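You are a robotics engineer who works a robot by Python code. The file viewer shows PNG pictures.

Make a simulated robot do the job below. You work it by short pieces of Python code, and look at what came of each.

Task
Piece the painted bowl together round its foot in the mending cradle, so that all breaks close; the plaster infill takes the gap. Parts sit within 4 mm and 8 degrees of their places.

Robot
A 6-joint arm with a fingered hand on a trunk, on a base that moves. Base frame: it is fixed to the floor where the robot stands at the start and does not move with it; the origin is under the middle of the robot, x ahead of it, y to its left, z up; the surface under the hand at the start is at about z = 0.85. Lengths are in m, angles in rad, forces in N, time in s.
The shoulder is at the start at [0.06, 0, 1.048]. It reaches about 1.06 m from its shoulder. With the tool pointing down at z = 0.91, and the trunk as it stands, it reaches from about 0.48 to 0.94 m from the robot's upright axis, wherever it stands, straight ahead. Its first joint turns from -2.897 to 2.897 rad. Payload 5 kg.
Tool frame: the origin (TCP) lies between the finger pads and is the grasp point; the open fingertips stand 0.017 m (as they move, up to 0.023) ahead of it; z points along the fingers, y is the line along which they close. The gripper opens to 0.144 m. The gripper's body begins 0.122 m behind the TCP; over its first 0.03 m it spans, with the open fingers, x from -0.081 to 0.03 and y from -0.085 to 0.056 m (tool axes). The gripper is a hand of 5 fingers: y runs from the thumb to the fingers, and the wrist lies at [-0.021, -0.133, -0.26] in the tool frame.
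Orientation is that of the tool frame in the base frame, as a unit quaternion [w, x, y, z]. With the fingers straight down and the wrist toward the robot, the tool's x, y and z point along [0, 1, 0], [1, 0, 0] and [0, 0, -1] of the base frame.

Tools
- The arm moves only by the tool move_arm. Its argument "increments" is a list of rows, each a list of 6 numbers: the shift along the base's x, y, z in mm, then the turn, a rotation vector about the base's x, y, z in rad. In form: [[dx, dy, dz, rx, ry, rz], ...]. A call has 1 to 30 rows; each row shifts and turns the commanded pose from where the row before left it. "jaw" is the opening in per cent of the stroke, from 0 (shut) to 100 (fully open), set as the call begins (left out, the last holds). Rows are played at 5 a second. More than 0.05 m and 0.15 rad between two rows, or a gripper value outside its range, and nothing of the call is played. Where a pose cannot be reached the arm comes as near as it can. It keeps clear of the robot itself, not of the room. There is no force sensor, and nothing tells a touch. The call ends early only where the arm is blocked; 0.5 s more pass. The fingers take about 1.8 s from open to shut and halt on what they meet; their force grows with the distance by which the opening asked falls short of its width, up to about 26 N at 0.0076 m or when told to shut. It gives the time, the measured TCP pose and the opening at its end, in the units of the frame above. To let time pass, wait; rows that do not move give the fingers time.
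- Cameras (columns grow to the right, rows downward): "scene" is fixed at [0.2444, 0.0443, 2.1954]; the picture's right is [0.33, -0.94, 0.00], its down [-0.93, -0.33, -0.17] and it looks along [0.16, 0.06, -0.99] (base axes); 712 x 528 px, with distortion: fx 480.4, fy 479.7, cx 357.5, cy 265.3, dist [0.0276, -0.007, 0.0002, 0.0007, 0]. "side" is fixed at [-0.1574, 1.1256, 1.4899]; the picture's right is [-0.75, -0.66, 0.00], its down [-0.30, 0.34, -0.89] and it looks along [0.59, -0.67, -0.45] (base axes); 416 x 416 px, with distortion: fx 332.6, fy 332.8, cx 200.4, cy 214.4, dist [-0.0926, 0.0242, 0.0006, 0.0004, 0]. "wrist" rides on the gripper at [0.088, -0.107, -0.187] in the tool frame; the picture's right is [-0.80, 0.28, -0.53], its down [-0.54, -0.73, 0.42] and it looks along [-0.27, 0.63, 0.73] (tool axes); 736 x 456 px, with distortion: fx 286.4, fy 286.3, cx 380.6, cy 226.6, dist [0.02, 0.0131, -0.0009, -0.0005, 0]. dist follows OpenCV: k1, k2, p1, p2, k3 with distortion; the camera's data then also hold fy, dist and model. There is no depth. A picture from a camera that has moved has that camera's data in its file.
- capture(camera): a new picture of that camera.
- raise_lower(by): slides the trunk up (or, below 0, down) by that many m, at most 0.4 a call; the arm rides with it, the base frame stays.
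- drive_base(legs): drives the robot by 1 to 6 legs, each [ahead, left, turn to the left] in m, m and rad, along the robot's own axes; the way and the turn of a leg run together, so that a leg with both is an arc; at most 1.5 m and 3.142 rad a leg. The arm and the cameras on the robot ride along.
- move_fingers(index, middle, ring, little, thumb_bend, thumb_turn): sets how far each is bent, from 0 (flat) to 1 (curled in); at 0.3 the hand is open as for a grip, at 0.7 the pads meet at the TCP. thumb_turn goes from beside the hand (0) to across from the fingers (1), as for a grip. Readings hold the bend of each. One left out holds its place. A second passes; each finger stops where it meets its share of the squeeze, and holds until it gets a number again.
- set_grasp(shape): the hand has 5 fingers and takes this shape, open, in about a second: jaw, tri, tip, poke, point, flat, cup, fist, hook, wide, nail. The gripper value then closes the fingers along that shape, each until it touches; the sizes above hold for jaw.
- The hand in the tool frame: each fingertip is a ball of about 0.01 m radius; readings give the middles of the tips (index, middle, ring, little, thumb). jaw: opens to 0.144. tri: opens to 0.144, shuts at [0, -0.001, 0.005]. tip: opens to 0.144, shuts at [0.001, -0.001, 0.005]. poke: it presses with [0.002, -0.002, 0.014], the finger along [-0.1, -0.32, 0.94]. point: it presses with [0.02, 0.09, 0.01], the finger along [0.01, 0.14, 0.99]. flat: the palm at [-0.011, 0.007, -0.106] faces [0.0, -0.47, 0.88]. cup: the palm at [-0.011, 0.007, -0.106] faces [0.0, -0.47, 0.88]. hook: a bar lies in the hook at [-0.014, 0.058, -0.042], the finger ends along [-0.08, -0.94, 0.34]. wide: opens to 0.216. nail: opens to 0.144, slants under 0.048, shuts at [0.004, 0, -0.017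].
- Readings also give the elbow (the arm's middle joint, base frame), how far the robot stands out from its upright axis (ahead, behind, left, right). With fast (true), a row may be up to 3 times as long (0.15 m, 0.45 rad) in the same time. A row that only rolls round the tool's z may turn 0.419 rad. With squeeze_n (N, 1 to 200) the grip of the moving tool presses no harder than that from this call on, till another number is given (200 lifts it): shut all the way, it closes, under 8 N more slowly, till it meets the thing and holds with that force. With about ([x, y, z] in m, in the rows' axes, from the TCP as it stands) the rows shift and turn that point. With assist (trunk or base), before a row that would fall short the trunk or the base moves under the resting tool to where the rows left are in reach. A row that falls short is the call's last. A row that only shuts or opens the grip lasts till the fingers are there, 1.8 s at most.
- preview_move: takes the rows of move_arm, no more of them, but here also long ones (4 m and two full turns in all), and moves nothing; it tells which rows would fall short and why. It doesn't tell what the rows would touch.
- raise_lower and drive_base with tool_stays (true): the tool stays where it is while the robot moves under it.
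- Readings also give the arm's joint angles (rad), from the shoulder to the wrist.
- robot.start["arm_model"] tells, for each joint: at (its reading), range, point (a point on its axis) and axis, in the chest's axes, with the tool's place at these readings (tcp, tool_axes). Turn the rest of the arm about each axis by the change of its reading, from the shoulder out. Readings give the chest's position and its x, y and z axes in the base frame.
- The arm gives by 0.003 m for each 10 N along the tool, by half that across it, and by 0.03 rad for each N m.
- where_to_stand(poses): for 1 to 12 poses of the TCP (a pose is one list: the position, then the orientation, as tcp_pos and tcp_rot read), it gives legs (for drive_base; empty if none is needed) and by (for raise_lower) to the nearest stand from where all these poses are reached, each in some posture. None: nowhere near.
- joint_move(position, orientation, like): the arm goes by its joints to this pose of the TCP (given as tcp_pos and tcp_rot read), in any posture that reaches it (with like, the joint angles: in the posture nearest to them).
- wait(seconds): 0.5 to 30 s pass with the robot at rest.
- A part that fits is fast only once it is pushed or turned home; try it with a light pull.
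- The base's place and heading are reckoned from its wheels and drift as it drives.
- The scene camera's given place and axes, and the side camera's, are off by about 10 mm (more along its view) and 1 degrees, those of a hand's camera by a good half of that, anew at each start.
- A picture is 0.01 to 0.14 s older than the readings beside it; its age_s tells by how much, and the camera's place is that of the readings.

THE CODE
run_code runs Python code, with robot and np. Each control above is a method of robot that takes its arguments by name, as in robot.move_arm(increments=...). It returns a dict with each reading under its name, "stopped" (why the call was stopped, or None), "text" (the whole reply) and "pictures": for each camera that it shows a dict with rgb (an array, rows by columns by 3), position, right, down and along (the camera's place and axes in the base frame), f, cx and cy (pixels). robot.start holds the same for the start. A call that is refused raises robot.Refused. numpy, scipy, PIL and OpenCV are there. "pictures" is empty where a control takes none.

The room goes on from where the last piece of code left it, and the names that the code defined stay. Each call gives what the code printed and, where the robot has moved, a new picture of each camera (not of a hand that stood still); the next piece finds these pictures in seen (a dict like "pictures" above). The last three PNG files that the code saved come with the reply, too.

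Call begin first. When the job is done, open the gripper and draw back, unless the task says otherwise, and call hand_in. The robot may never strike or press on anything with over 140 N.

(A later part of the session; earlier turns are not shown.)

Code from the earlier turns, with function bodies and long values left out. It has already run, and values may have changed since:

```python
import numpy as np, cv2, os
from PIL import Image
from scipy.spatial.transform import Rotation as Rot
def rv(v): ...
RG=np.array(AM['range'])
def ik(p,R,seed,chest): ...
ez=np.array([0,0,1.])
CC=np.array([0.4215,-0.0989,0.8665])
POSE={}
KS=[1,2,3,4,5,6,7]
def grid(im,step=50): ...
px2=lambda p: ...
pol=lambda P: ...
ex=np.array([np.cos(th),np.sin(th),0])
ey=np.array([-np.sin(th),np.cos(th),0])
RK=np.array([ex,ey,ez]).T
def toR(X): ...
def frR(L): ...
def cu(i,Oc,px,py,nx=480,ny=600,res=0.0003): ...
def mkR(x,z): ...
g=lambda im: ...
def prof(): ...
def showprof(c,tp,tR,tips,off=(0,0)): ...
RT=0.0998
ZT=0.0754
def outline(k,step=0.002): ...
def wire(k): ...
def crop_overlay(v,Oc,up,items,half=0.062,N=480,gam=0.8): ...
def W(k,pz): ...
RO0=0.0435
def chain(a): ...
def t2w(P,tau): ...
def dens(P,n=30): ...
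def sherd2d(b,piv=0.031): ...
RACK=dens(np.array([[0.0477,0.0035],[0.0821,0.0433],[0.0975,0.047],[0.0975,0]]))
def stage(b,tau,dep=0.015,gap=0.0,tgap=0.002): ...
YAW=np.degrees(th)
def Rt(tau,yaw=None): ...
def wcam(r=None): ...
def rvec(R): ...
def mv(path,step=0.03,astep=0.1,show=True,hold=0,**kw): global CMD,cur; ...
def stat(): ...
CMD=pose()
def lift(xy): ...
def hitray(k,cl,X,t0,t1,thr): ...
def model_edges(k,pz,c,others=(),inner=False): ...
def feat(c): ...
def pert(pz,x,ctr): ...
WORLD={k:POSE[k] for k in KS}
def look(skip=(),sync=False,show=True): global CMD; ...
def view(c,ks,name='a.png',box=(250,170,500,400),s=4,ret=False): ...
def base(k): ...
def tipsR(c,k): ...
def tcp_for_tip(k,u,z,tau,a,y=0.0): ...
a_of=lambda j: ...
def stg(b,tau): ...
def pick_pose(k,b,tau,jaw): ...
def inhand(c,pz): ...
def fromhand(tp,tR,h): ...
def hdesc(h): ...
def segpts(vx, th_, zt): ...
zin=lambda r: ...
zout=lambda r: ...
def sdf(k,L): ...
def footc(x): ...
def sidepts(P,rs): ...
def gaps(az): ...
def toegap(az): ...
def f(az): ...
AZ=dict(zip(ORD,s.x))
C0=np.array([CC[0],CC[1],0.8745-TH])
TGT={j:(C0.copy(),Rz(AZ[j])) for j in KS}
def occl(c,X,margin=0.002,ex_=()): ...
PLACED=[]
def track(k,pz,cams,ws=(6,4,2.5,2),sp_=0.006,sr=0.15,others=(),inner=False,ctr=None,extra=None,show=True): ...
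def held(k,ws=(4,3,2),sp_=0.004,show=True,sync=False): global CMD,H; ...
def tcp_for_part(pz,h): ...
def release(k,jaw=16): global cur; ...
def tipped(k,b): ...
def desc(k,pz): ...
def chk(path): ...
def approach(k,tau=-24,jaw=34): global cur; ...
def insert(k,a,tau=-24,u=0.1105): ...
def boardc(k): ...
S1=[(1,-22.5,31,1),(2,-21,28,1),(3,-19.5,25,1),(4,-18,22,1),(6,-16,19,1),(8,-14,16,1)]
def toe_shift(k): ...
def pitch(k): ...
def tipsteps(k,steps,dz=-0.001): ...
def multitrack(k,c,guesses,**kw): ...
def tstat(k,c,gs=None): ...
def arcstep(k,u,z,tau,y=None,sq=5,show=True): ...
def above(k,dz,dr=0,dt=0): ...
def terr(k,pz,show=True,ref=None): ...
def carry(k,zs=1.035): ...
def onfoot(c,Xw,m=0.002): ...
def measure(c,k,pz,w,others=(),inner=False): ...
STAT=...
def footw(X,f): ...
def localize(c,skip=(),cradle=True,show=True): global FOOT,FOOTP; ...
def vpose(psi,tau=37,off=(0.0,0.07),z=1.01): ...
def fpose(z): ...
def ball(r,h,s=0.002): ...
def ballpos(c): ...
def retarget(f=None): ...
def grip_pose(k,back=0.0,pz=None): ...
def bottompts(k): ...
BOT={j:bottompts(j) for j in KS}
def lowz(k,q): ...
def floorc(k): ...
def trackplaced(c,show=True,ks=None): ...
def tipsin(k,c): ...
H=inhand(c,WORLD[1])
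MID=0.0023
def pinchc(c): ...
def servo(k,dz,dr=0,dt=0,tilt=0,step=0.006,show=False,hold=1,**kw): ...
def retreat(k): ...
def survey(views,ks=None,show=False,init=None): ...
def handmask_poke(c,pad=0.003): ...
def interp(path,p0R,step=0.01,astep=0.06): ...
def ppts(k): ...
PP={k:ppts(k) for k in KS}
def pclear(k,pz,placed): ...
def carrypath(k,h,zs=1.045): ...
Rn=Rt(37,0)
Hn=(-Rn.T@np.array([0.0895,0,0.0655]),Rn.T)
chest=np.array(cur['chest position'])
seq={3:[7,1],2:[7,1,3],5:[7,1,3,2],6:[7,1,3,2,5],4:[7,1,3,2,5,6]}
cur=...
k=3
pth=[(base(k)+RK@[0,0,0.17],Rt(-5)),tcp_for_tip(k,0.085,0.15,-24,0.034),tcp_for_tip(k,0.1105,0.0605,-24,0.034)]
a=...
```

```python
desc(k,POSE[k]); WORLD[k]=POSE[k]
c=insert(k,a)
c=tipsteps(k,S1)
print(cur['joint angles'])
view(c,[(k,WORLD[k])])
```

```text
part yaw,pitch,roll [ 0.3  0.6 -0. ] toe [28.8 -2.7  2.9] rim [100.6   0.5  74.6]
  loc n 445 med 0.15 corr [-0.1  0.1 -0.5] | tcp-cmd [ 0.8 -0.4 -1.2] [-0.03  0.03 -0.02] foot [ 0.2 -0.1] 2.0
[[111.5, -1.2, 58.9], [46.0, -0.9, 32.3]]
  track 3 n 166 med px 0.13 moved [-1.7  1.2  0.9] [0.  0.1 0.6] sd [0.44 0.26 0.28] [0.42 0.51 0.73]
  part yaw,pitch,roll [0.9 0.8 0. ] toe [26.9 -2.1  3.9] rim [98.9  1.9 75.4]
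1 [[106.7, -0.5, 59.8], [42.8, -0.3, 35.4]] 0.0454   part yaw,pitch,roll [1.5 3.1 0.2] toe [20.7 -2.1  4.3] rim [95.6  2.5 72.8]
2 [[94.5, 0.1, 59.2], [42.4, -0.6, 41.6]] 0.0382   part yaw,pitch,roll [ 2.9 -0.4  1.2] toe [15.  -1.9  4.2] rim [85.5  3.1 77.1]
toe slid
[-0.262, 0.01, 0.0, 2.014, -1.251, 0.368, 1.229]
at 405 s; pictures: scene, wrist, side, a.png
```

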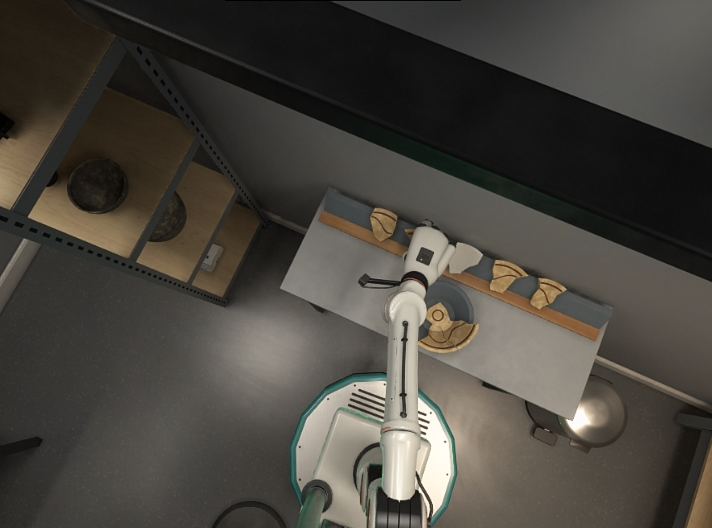

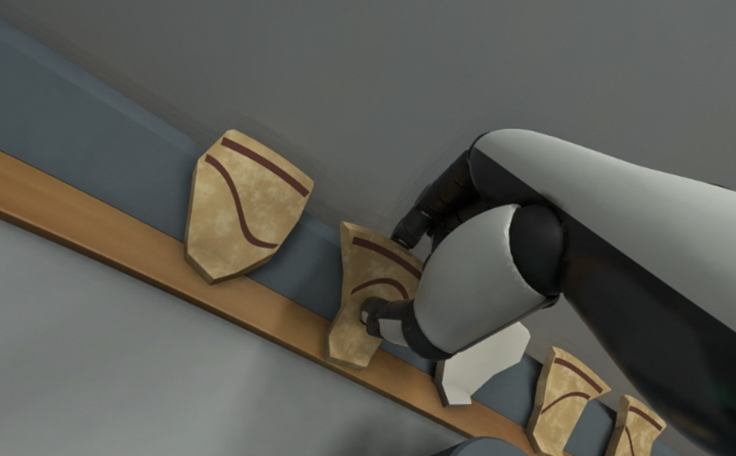

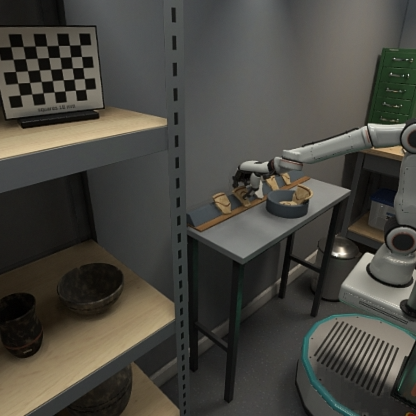

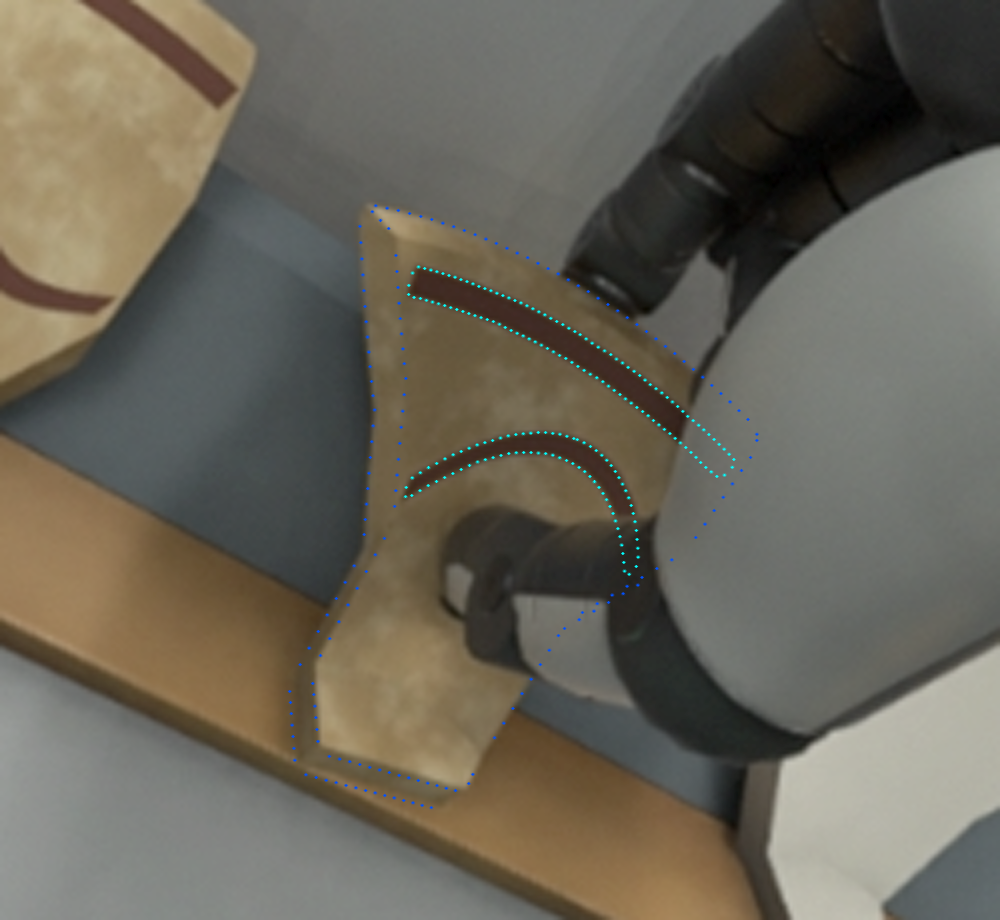

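```python
tipsin(k,c); print(MID,RO0)
```

```text
  tips in part [[108.6, -3.8, 57.5], [56.3, -2.2, 40.2]] sdf [16.9  7.9] mid depth 7.57
0.0023 0.0435
at 405 s; pictures: none, as the robot has not moved
```

```python
for b,tau in [(0,-21),(0,-17),(0,-13),(0,-9),(0,-5),(0,0),(4,-10),(4,-5),(4,0),(8,-14),(8,-5),(8,0),(13,-5),(13,0)]:
    s=stg(b,tau); print(b,tau,'tip-rim',((s['I'][0]-s['S'][2])*1000).round(1),'rim',(s['S'][2]*1000).round(1),'a',round(s['a']*1000,1),'jaw',round((s['a']-0.0095)/0.00072,1),'thumb',(s['T'][0]*1000).round(1),'wall',round(s['wall']*1000,1),'rack',round(s['rack']*1000,1))
print(c['tips'][[0,4]], RACK)
```

```text
0 -21 tip-rim [  7.1 -16.4] rim [100.3  74.4] a 31.0 jaw 29.9 thumb [47.3 36. ] wall 10.1 rack 4.8
0 -17 tip-rim [  5.9 -16.9] rim [100.3  74.4] a 27.5 jaw 25.0 thumb [51.4 41.8] wall 9.3 rack 3.6
0 -13 tip-rim [  4.6 -17.3] rim [100.3  74.4] a 24.5 jaw 20.8 thumb [55.  46.6] wall 5.5 rack 2.5
0 -9 tip-rim [  3.7 -17.5] rim [100.3  74.4] a 22.0 jaw 17.4 thumb [58.4 50.7] wall 1.9 rack 1.8
0 -5 tip-rim [  2.9 -17.7] rim [100.3  74.4] a 20.0 jaw 14.6 thumb [61.2 54. ] wall -1.3 rack 1.2
0 0 tip-rim [  1.7 -17.8] rim [100.3  74.4] a 18.0 jaw 11.8 thumb [64.  57.6] wall -11.0 rack 0.6
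4 -10 tip-rim [  4.3 -17.4] rim [94.9 79.1] a 20.5 jaw 15.3 thumb [56.7 55.2] wall 7.9 rack 4.8
4 -5 tip-rim [  3.1 -17.6] rim [94.9 79.1] a 18.5 jaw 12.5 thumb [59.1 59. ] wall 3.8 rack 4.4
4 0 tip-rim [  2.  -17.8] rim [94.9 79.1] a 17.0 jaw 10.4 thumb [60.9 62.2] wall -6.9 rack 4.3
8 -14 tip-rim [  5.5 -17.1] rim [89.3 83.3] a 20.5 jaw 15.3 thumb [52.8 56.8] wall 16.6 rack 9.5
8 -5 tip-rim [  3.4 -17.6] rim [89.3 83.3] a 17.0 jaw 10.4 thumb [56.8 63.6] wall 8.1 rack 9.3
8 0 tip-rim [  2.2 -17.8] rim [89.3 83.3] a 15.5 jaw 8.3 thumb [58.5 66.5] wall -3.0 rack 9.4
13 -5 tip-rim [  3.7 -17.5] rim [81.8 88.1] a 15.5 jaw 8.3 thumb [52.6 68.7] wall 13.8 rack 15.7
13 0 tip-rim [  2.7 -17.7] rim [81.8 88.1] a 14.5 jaw 6.9 thumb [53.5 71.4] wall 3.0 rack 15.8
[[ 0.0007  0.0277  0.0053]
 [ 0.     -0.0273  0.0031]] [[0.0477 0.0035]
 [0.0489 0.0049]
 [0.0501 0.0062]
 [0.0513 0.0076]
 [0.0524 0.009 ]
 [0.0536 0.0104]
 [0.0548 0.0117]
 [0.056  0.0131]
 [0.0572 0.0145]
 [0.0584 0.0159]
 [0.0596 0.0172]
 [0.0607 0.0186]
 [0.0619 0.02  ]
 [0.0631 0.0213]
 [0.0643 0.0227]
 [0.0655 0.0241]
 [0.0667 0.0255]
 [0.0679 0.0268]
 [0.0691 0.0282]
 [0.0702 0.0296]
 [0.0714 0.0309]
 [0.0726 0.0323]
 [0.0738 0.0337]
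 [0.075  0.0351]
 [0.0762 0.0364]
 [0.0774 0.0378]
 [0.0785 0.0392]
 [0.0797 0.0406]
 [0.0809 0.0419]
 [0.0821 0.0433]
 [0.0821 0.0433]
 [0.0826 0.0434]
 [0.0832 0.0436]
 [0.0837 0.0437]
 [0.0842 0.0438]
 [0.0848 0.0439]
 [0.0853 0.0441]
 [0.0858 0.0442]
 [0.0863 0.0443]
 [0.0869 0.0444]
 [0.0874 0.0446]
 [0.0879 0.0447]
 [0.0885 0.0448]
 [0.089  0.045 ]
 [0.0895 0.0451]
 [0.0901 0.0452]
 [0.0906 0.0453]
 [0.0911 0.0455]
 [0.0917 0.0456]
 [0.0922 0.0457]
 [0.0927 0.0459]
 [0.0933 0.046 ]
 [0.0938 0.0461]
 [0.0943 0.0462]
 [0.0948 0.0464]
 [0.0954 0.0465]
 [0.0959 0.0466]
 [0.0964 0.0467]
 [0.097  0.0469]
 [0.0975 0.047 ]
 [0.0975 0.047 ]
 [0.0975 0.0454]
 [0.0975 0.0438]
 [0.0975 0.0421]
 [0.0975 0.0405]
 [0.0975 0.0389]
 [0.0975 0.0373]
 [0.0975 0.0357]
 [0.0975 0.034 ]
 [0.0975 0.0324]
 [0.0975 0.0308]
 [0.0975 0.0292]
 [0.0975 0.0276]
 [0.0975 0.0259]
 [0.0975 0.0243]
 [0.0975 0.0227]
 [0.0975 0.0211]
 [0.0975 0.0194]
 [0.0975 0.0178]
 [0.0975 0.0162]
 [0.0975 0.0146]
 [0.0975 0.013 ]
 [0.0975 0.0113]
 [0.0975 0.0097]
 [0.0975 0.0081]
 [0.0975 0.0065]
 [0.0975 0.0049]
 [0.0975 0.0032]
 [0.0975 0.0016]
 [0.0975 0.    ]]
at 405 s; pictures: none, as the robot has not moved
```

```python
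def rollsteps(k,steps,y=0.0):
    for u,z,tau,j in steps:
        mv([tcp_for_tip(k,u,z,tau,a_of(j)-0.0015,y)],step=0.003,astep=0.035,show=False,hold=2,jaw=j)
        c=look(skip=(k,),show=False)
        WORLD[k]=track(k,WORLD[k],[c],ws=(6,4,3,2),extra=boardc(k),show=False); print(tau,tipsR(c,k).tolist(),cur['gripper_width'],end=' '); desc(k,WORLD[k])
        if toe_shift(k)@ex<-0.020: print('toe slid'); break
    return c
c=rollsteps(k,[(0.0936,0.0595,-17,25),(0.0924,0.0595,-13,21),(0.0916,0.0598,-9,17.5),(0.091,0.060,-5,14.5)],y=0.001)
tipsin(k,c)
view(c,[(k,WORLD[k])])
```

```text
-17 [[92.1, 1.6, 59.5], [44.7, -0.2, 46.3]] 0.0315   part yaw,pitch,roll [ 3.8 -0.2  1.8] toe [14.  -1.6  4.7] rim [84.7  3.7 77.4]
-13 [[95.7, -0.0, 60.8], [44.1, 0.5, 51.5]] 0.0293   part yaw,pitch,roll [2.9 2.3 1.7] toe [13.4 -1.8  4.7] rim [87.2  2.6 74.2]
-9 [[87.5, 1.2, 61.4], [51.9, 2.2, 57.9]] 0.0216   part yaw,pitch,roll [ 2.3 -1.1  0.3] toe [12.6 -1.6  3.3] rim [82.1  3.6 77. ]
-5 [[92.5, 0.5, 61.3], [50.3, -0.8, 59.1]] 0.0215   part yaw,pitch,roll [ 0.2 -2.9 -0.7] toe [15.5 -1.1  3.1] rim [82.8  2.9 79. ]
  tips in part [[108.6, -2.3, 57.2], [66.2, -3.3, 57.2]] sdf [17.  10.3] mid depth 6.45
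at 410 s; pictures: scene, wrist, side, a.png
```

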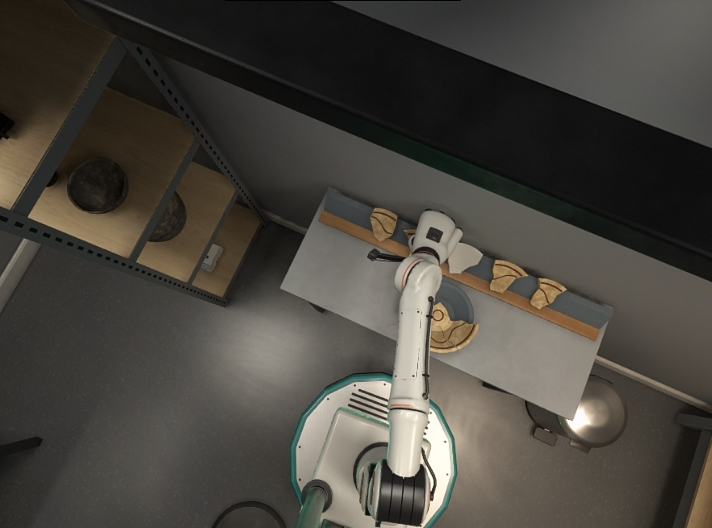

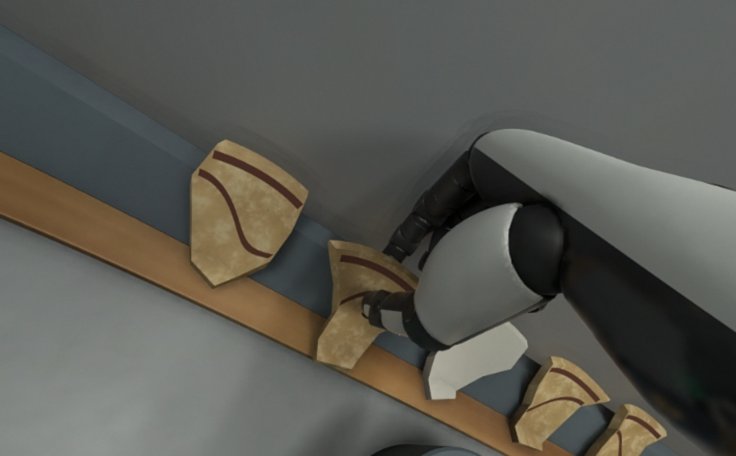

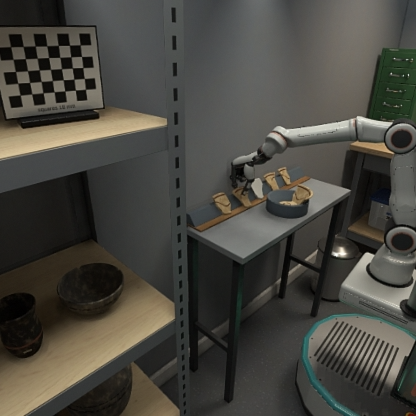

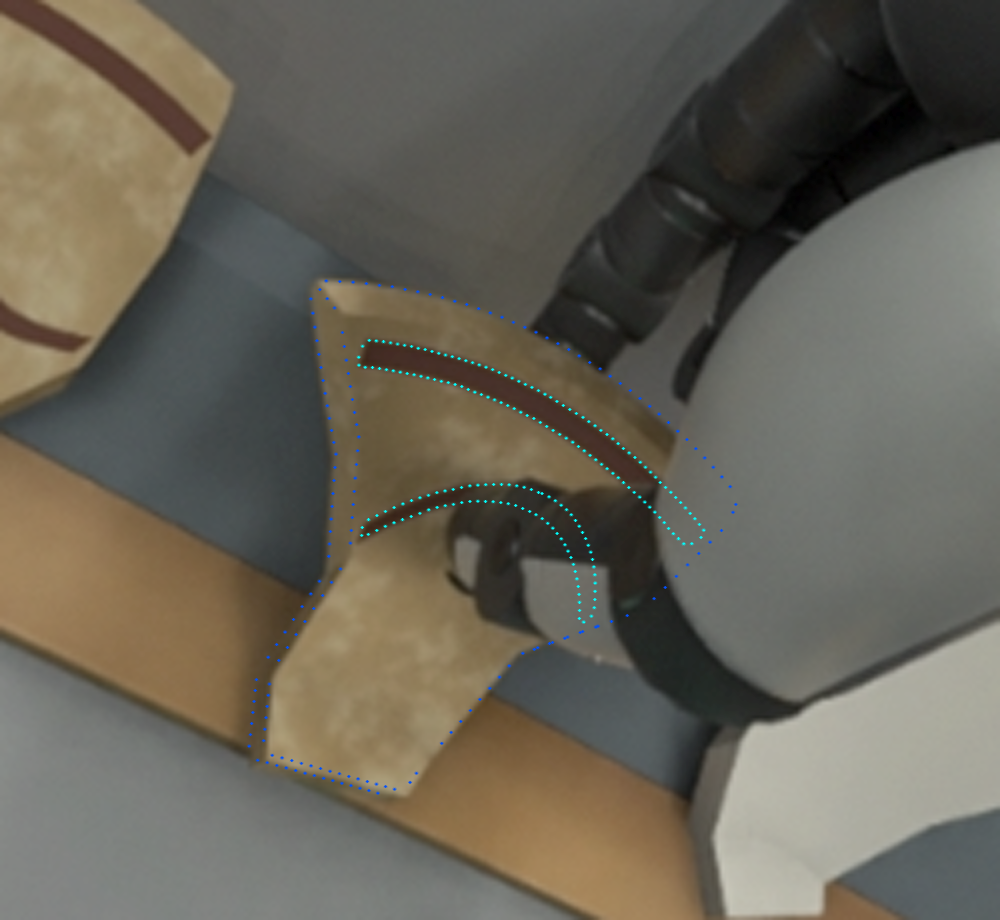

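```python
g0=WORLD[k]; rim=np.array([RT,0,ZT])
tstat(k,c,gs=[pert(g0,np.r_[du*ex+dy*ey,-ey*np.radians(db)],rim) for db in (-4,-2,0) for du in (0,0.003) for dy in (0,-0.002)])
mv([(CMD[0]+ex*0.002+ez*0.002,CMD[1])],step=0.002,jaw=0,squeeze_n=3,hold=8,show=False)
c=look(skip=(k,),show=False); tstat(k,c)
view(c,[(k,WORLD[k])])
```

```text
best inliers 141
  part yaw,pitch,roll [2.3 2.7 1. ] toe [12.8 -2.   3.9] rim [87.1  2.6 73. ]
  tips [[92.5, 0.5, 61.3], [50.3, -0.8, 59.1]] in part [[105.7, -2.5, 64.1], [63.5, -2.1, 59.9]] sdf [10.6 14.2] w 0.0215 tool y [ 0.0203 -0.022 ]
  best inliers 129
  part yaw,pitch,roll [ 3.  -0.2  1.1] toe [15.6 -2.1  3.7] rim [86.2  3.1 76.4]
  tips [[90.4, 1.6, 62.7], [57.9, 0.9, 61.8]] in part [[103.8, -2.0, 61.7], [71.4, -1.1, 61.0]] sdf [10.5  8.6] w 0.0116 tool y [ 0.0162 -0.0162]
at 412 s; pictures: scene, wrist, side, a.png
```

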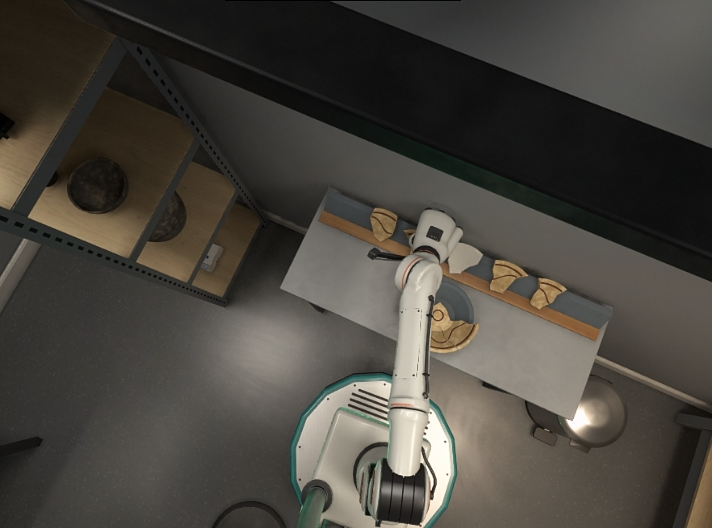

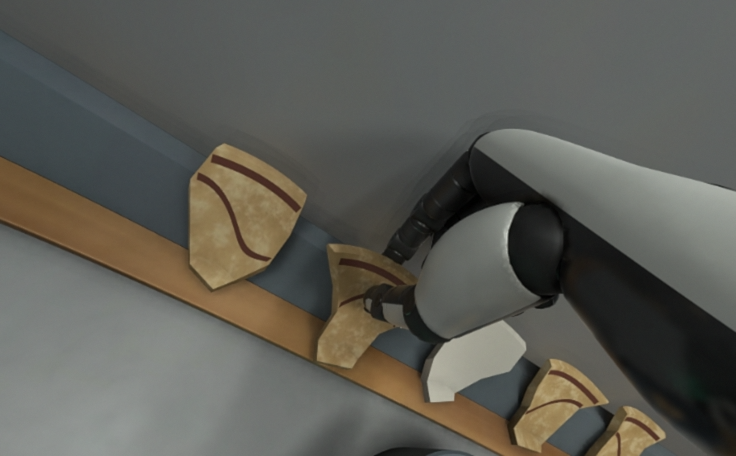

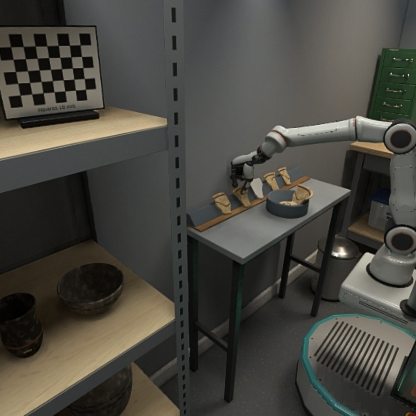

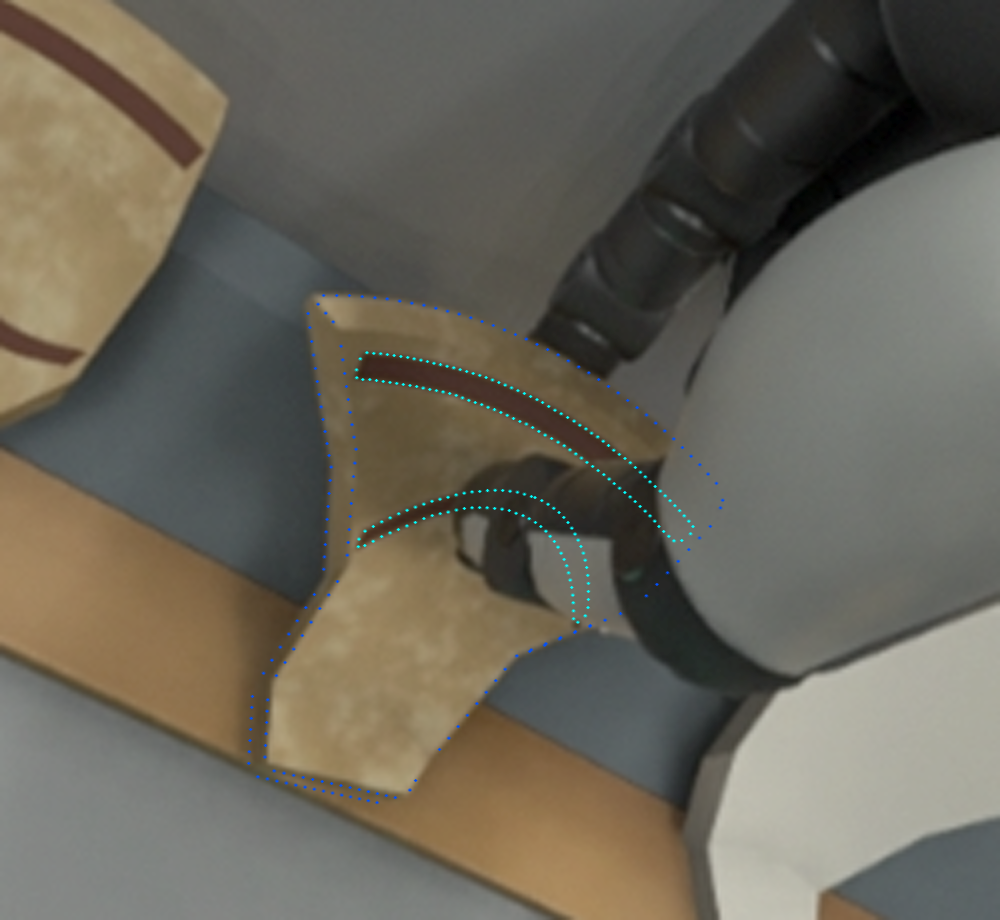

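```python
def raisesteps(k,n,du=0.0,bmax=12):
    global c
    for i in range(n):
        mv([(CMD[0]+ez*0.003+ex*du,CMD[1])],step=0.002,jaw=0,squeeze_n=5,hold=2,show=False)
        c=look(skip=(k,),show=False); tstat(k,c,gs=[pert(WORLD[k],np.r_[du_*ex,-ey*np.radians(db)],np.array([RT,0,ZT])) for db in (1,4,8) for du_ in (0,-0.003)])
        if -Rot.from_matrix(RK.T@WORLD[k][1]).as_euler('ZYX',degrees=True)[1]>bmax: break
raisesteps(k,4,du=-0.001)
view(c,[(k,WORLD[k])])
print([(np.round(X[:,2].mean()-C0[2],4),np.round(np.hypot(*(X[0,:2]-CC[:2])),4)) for X,T,p_,mc,wt in STAT])
```

```text
best inliers 121
  part yaw,pitch,roll [ 2.9 -7.3  0.5] toe [20.1 -1.7  3.5] rim [81.2  3.5 84.4]
  tips [[87.0, 1.7, 65.6], [56.2, 0.2, 63.1]] in part [[103.1, -2.3, 56.1], [72.2, -2.2, 57.5]] sdf [13.4  5.8] w 0.0131 tool y [ 0.0147 -0.0162]
  best inliers 136
  part yaw,pitch,roll [  3.2 -11.1   1.6] toe [26.3 -1.   3.4] rim [82.   2.9 88.2]
  tips [[86.5, 1.4, 68.8], [57.7, 1.5, 67.8]] in part [[100.3, -2.3, 55.6], [72.0, -0.5, 60.1]] sdf [11.4  7.6] w 0.013 tool y [ 0.014  -0.0147]
  best inliers 141
  part yaw,pitch,roll [  3.7 -13.4   2.2] toe [28.  -0.5  3.4] rim [80.2  3.  90.4]
  tips [[84.9, 1.5, 70.7], [56.9, 1.7, 70.4]] in part [[99.7, -2.5, 55.3], [72.5, -0.3, 61.4]] sdf [11.1  8. ] w 0.0123 tool y [ 0.014  -0.0139]
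[(np.float64(0.0026), np.float64(0.0466)), (np.float64(0.0434), np.float64(0.078)), (np.float64(0.0414), np.float64(0.0902))]
at 415 s; pictures: scene, wrist, side, a.png
```

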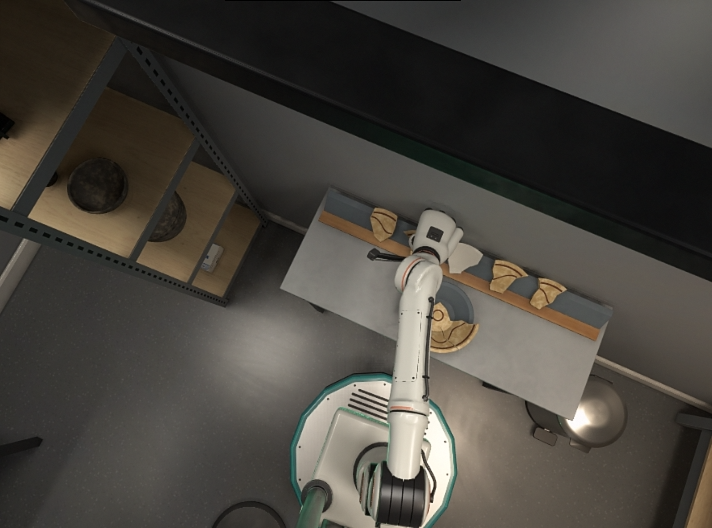

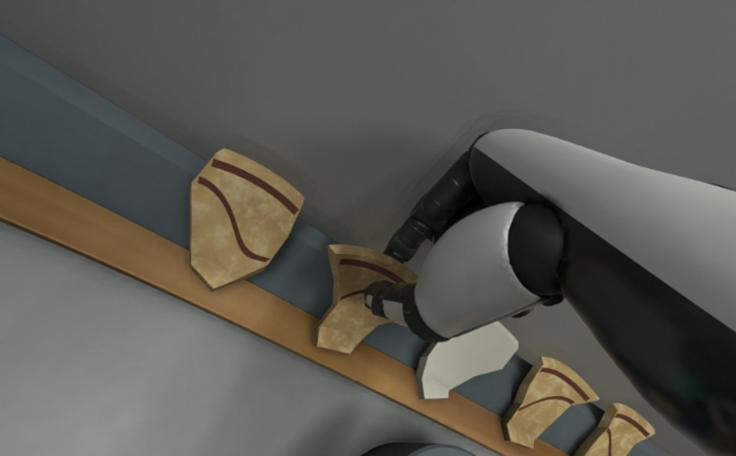

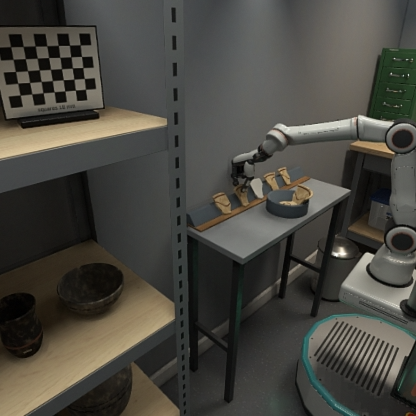

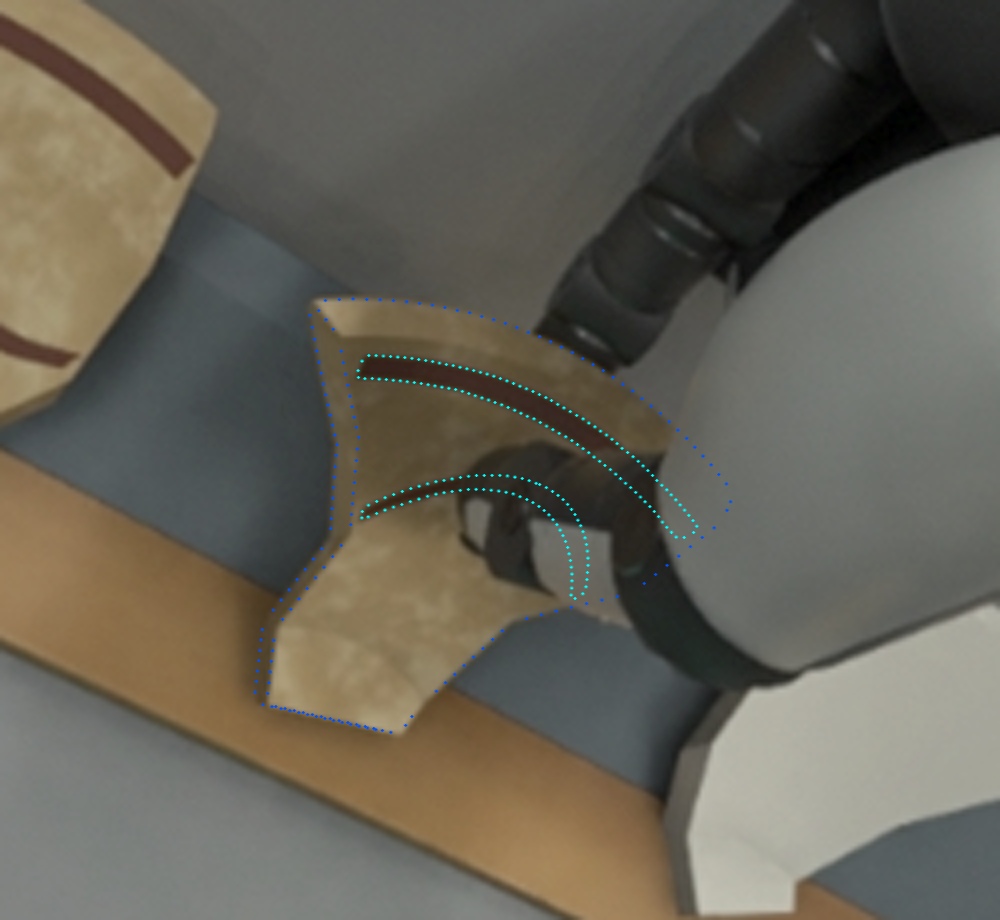

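```python
for u,z,tau in [(0.0795,0.0748,-2),(0.0745,0.078,1),(0.0695,0.0808,4)]:
    c=arcstep(k,u,z,tau)
view(c,[(k,WORLD[k])])
```

```text
best inliers 140
  part yaw,pitch,roll [  2.8 -19.1   3.1] toe [31.   1.2  3.2] rim [74.6  2.3 94.9]
  tips [[79.5, 2.5, 75.4], [52.4, 1.5, 76.1]] in part [[98.1, -1.1, 55.4], [72.7, -0.2, 64.9]] sdf [9.8 9.9] w 0.0117 tool y [ 0.0132 -0.0139]
  best inliers 128
  part yaw,pitch,roll [  1.7 -25.7   2.5] toe [35.4  2.5  3.7] rim [68.   3.2 99.8]
  tips [[75.2, 3.6, 79.2], [49.8, 2.4, 80.1]] in part [[97.3, -0.8, 53.8], [74.8, -0.6, 65.7]] sdf [10.1  8.7] w 0.0116 tool y [ 0.0132 -0.0122]
  best inliers 142
  part yaw,pitch,roll [  1.1 -29.    0.6] toe [35.5  2.3  4.2] rim [ 62.5   4.9 102. ]
  tips [[70.3, 5.0, 81.4], [44.6, 3.4, 85.3]] in part [[96.5, -0.3, 53.5], [76.0, -1.2, 69.5]] sdf [ 9.7 10.1] w 0.0096 tool y [ 0.0132 -0.0127]
at 419 s; pictures: scene, wrist, side, a.png
```

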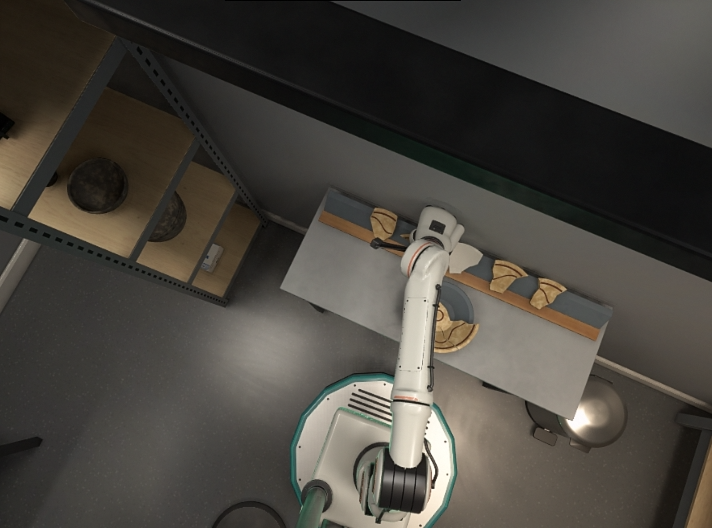

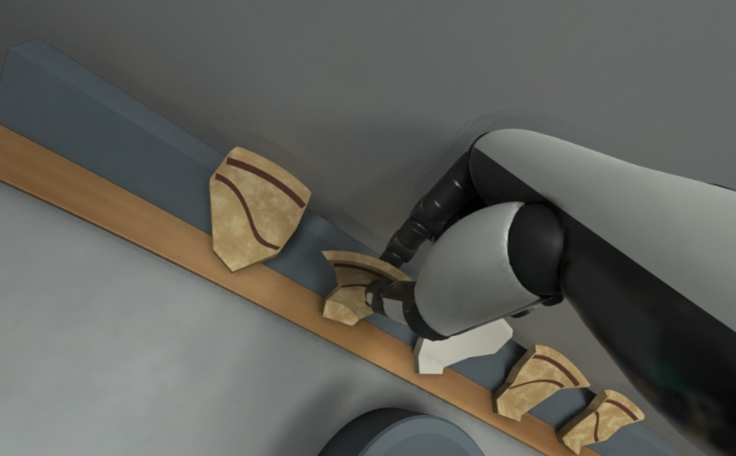

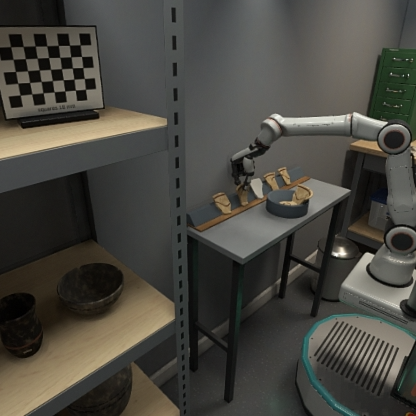

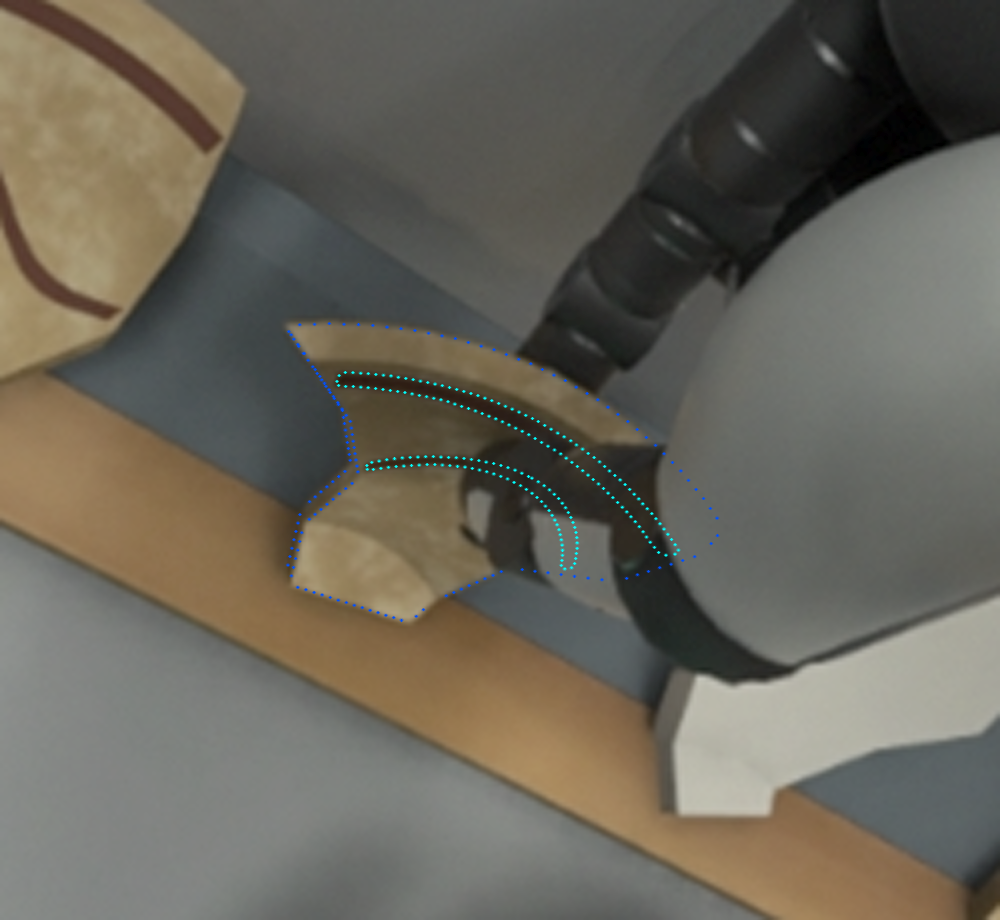

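```python
def liftoff(k):
    global H,c
    H=inhand(c,WORLD[k]); c=held(k,sync=True,show=False); hdesc(H)
    mv([(CMD[0]+ez*0.006-ex*0.001,CMD[1])],step=0.002,jaw=0,squeeze_n=5,hold=1,show=False); c=held(k,show=False); hdesc(H)
    mv([CMD],jaw=0,squeeze_n=9,hold=4,show=False); c=held(k,show=False); hdesc(H)
    mv([(CMD[0]+ez*0.015-ex*0.003,CMD[1])],step=0.004,hold=1,show=False); c=held(k,sync=True); desc(k,WORLD[k]); tipsin(k,c)
liftoff(k)
view(c,[(k,WORLD[k])])
```

```text
in hand: TCP in part [88.3 -2.1 66. ] rot vs nominal (tool axes) [ 4.2  0.3 -1.5]
  in hand: TCP in part [88.5 -2.3 66.1] rot vs nominal (tool axes) [4.5 0.5 0.7]
  in hand: TCP in part [88.5 -2.1 66.6] rot vs nominal (tool axes) [3.8 0.3 0. ]
  loc n 385 med 0.08 corr [-0.3  0.6 -1. ] | tcp-cmd [-0.2 -0.  -0.6] [ 0.04 -0.14  0.01] foot [ 0.2 -0.1] 2.0
  track 3 n 150 med px 0.09 moved [-0.5  0.4  1.3] [ 0.1 -0.5 -0. ] sd [0.16 0.17 0.47] [0.24 0.15 0.28]
  in hand: TCP in part [88.6 -2.4 65. ] rot vs nominal (tool axes) [3.3 0.5 0. ]
  part yaw,pitch,roll [ -0.5 -29.9   0.6] toe [32.3  2.9 24.2] rim [ 57.8   4.8 122.4]
  tips in part [[95.4, -0.8, 54.9], [75.5, -1.6, 68.0]] sdf [7.9 9.6] mid depth 2.3
at 422 s; pictures: scene, wrist, side, a.png
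```

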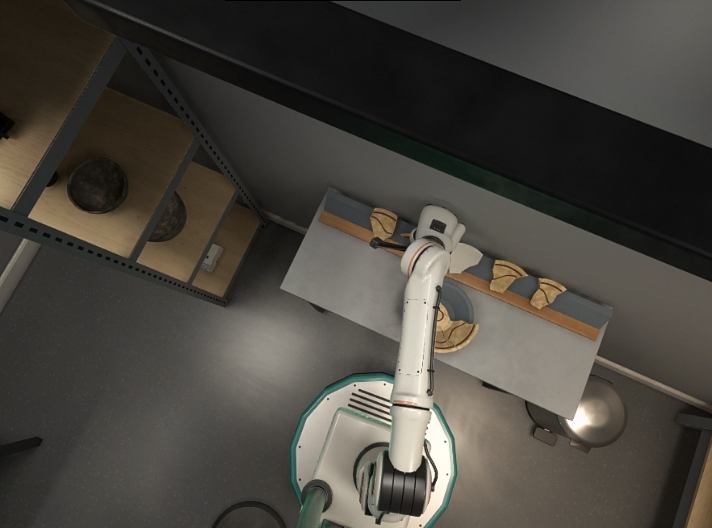

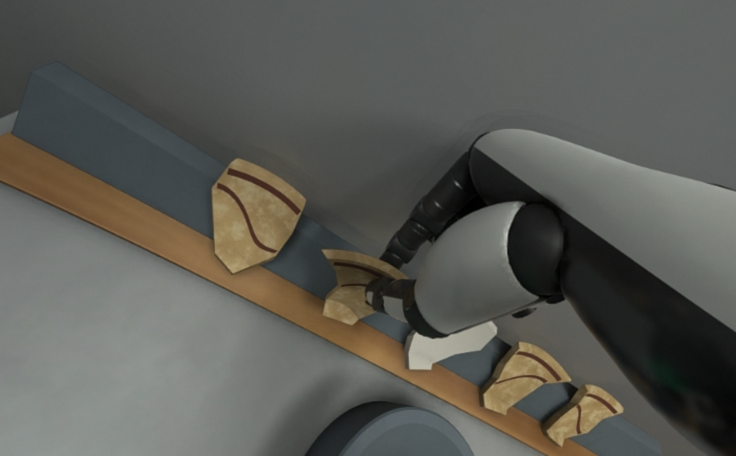

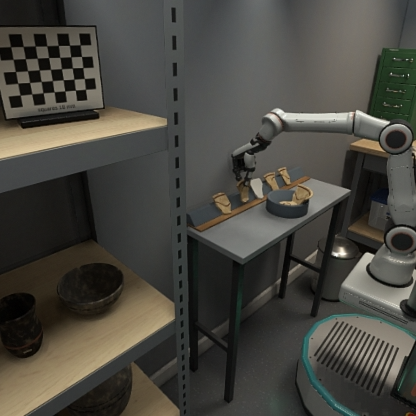

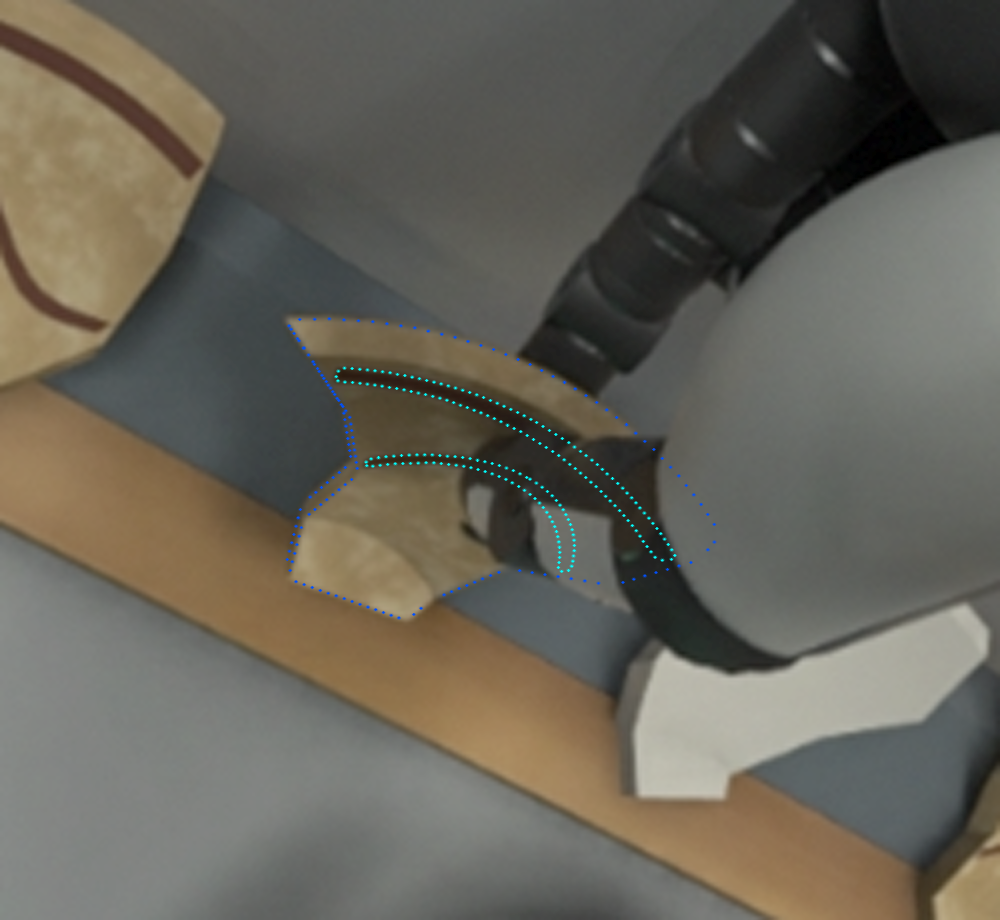

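```python
def carry2(k,path=None):
    path=path or carrypath(k,H)
    cl=min(pclear(k,fromhand(p,R,H),PLACED) for p,R in interp(path,CMD)); print('clear',round(cl*1000,1))
    if cl<0.004 or not chk(path): return None
    mv(path[:3],step=0.012,astep=0.06,show=False); c=held(k,show=False); hdesc(H)
    mv(path[3:],step=0.015,astep=0.08,hold=2,show=False); c=held(k,sync=True); terr(k,WORLD[k]); return c
c=carry2(k)
print(cur['joint angles'])
view(c,[(k,WORLD[k])],box=(220,170,500,440))
```

```text
clear 20.0
  in hand: TCP in part [88.6 -2.6 64.8] rot vs nominal (tool axes) [ 1.  -0.2  0.2]
  loc n 591 med 0.07 corr [-0.2  0.8  0.4] | tcp-cmd [-0.4  0.8  1.3] [ 0.01 -0.02  0.41] foot [ 0.2 -0.1] 1.7
  track 3 n 119 med px 0.12 moved [-0.  -0.1  0.1] [ 0.1 -0.4  0.4] sd [0.23 0.2  0.53] [0.39 0.34 0.25]
  in hand: TCP in part [88.6 -2.4 64.7] rot vs nominal (tool axes) [ 0.9 -0.1 -0.3]
  vs place 3 (rad,tan,up): toe [ 2.5 -1.2 54.2] com [ 1.1 -0.4 55.8] rim [-0.3  0.3 57.1] rot [-0.2 -2.4  1. ]
[0.213, 0.176, 0.0, 1.398, -0.635, 1.857, 0.262]
at 431 s; pictures: scene, wrist, side, a.png
```

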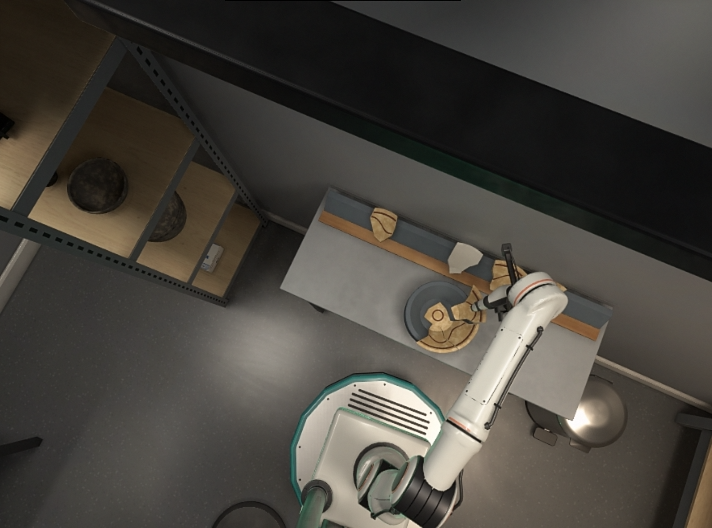

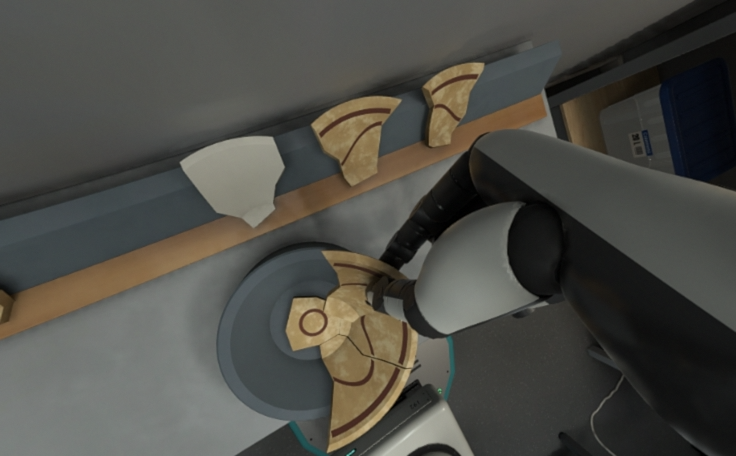

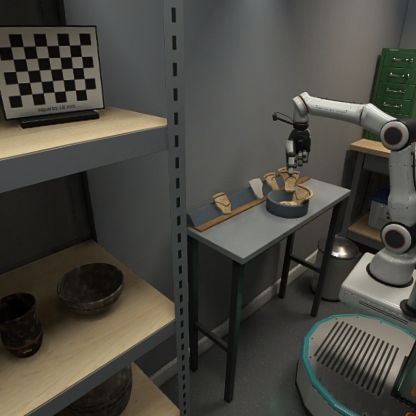

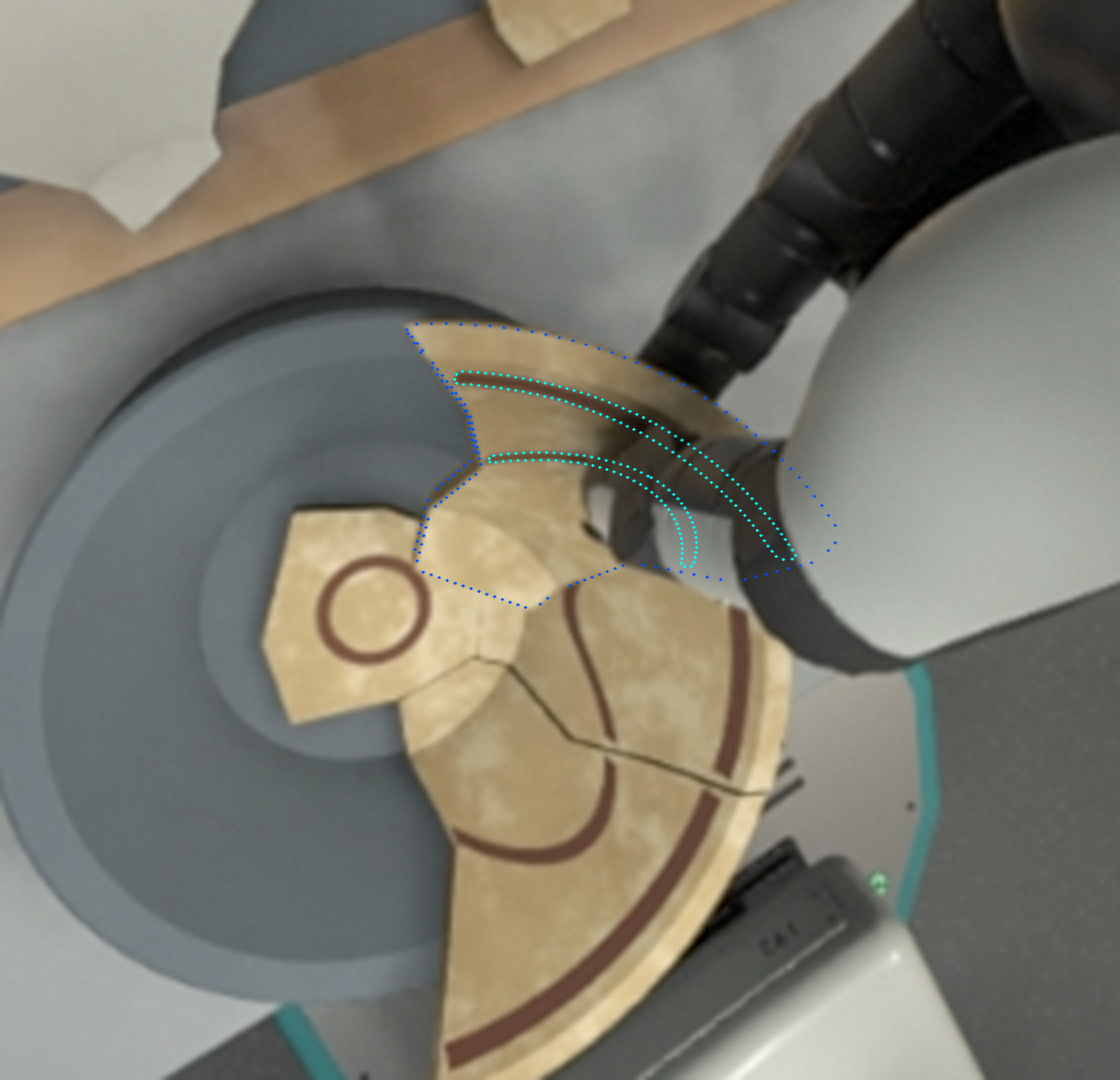

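```python
c=servo(k,0.030,0.001,0.002)
c=servo(k,0.016,0.001,0.0018)
c=servo(k,0.009,0.001,0.0012,step=0.004)
view(c,[(k,WORLD[k])],box=(280,220,460,400),s=6)
Image.fromarray(view(c,[],box=(280,220,460,400),s=6,ret=True)).save('b.png')
```

```text
vs place 3 (rad,tan,up): toe [ 1.4  1.5 29.2] com [ 1.3  1.7 29.3] rim [ 1.2  2.  29.4] rot [-0.5 -0.1 -0. ]
     low 29.1 foot [ 0.2 -0.1] 1.7   in hand: TCP in part [88.6 -2.5 64.7] rot vs nominal (tool axes) [ 0.7 -0.3 -0.3]
  vs place 3 (rad,tan,up): toe [ 1.4  1.8 15.5] com [ 1.2  2.  15.7] rim [ 1.1  2.2 15.9] rot [-0.2 -0.3  0.1]
     low 15.5 foot [ 0.2 -0.1] 1.7   in hand: TCP in part [88.5 -2.5 64.7] rot vs nominal (tool axes) [ 0.7 -0.5 -0.2]
  vs place 3 (rad,tan,up): toe [1.6 1.2 9.3] com [1.7 1.2 9.3] rim [1.8 1.2 9.2] rot [0.2 0.1 0.2]
     low 9.2 foot [ 0.2 -0.1] 1.7   in hand: TCP in part [88.5 -2.5 64.6] rot vs nominal (tool axes) [ 0.6 -0.7 -0.2]
at 434 s; pictures: scene, wrist, side, a.png, b.png
```

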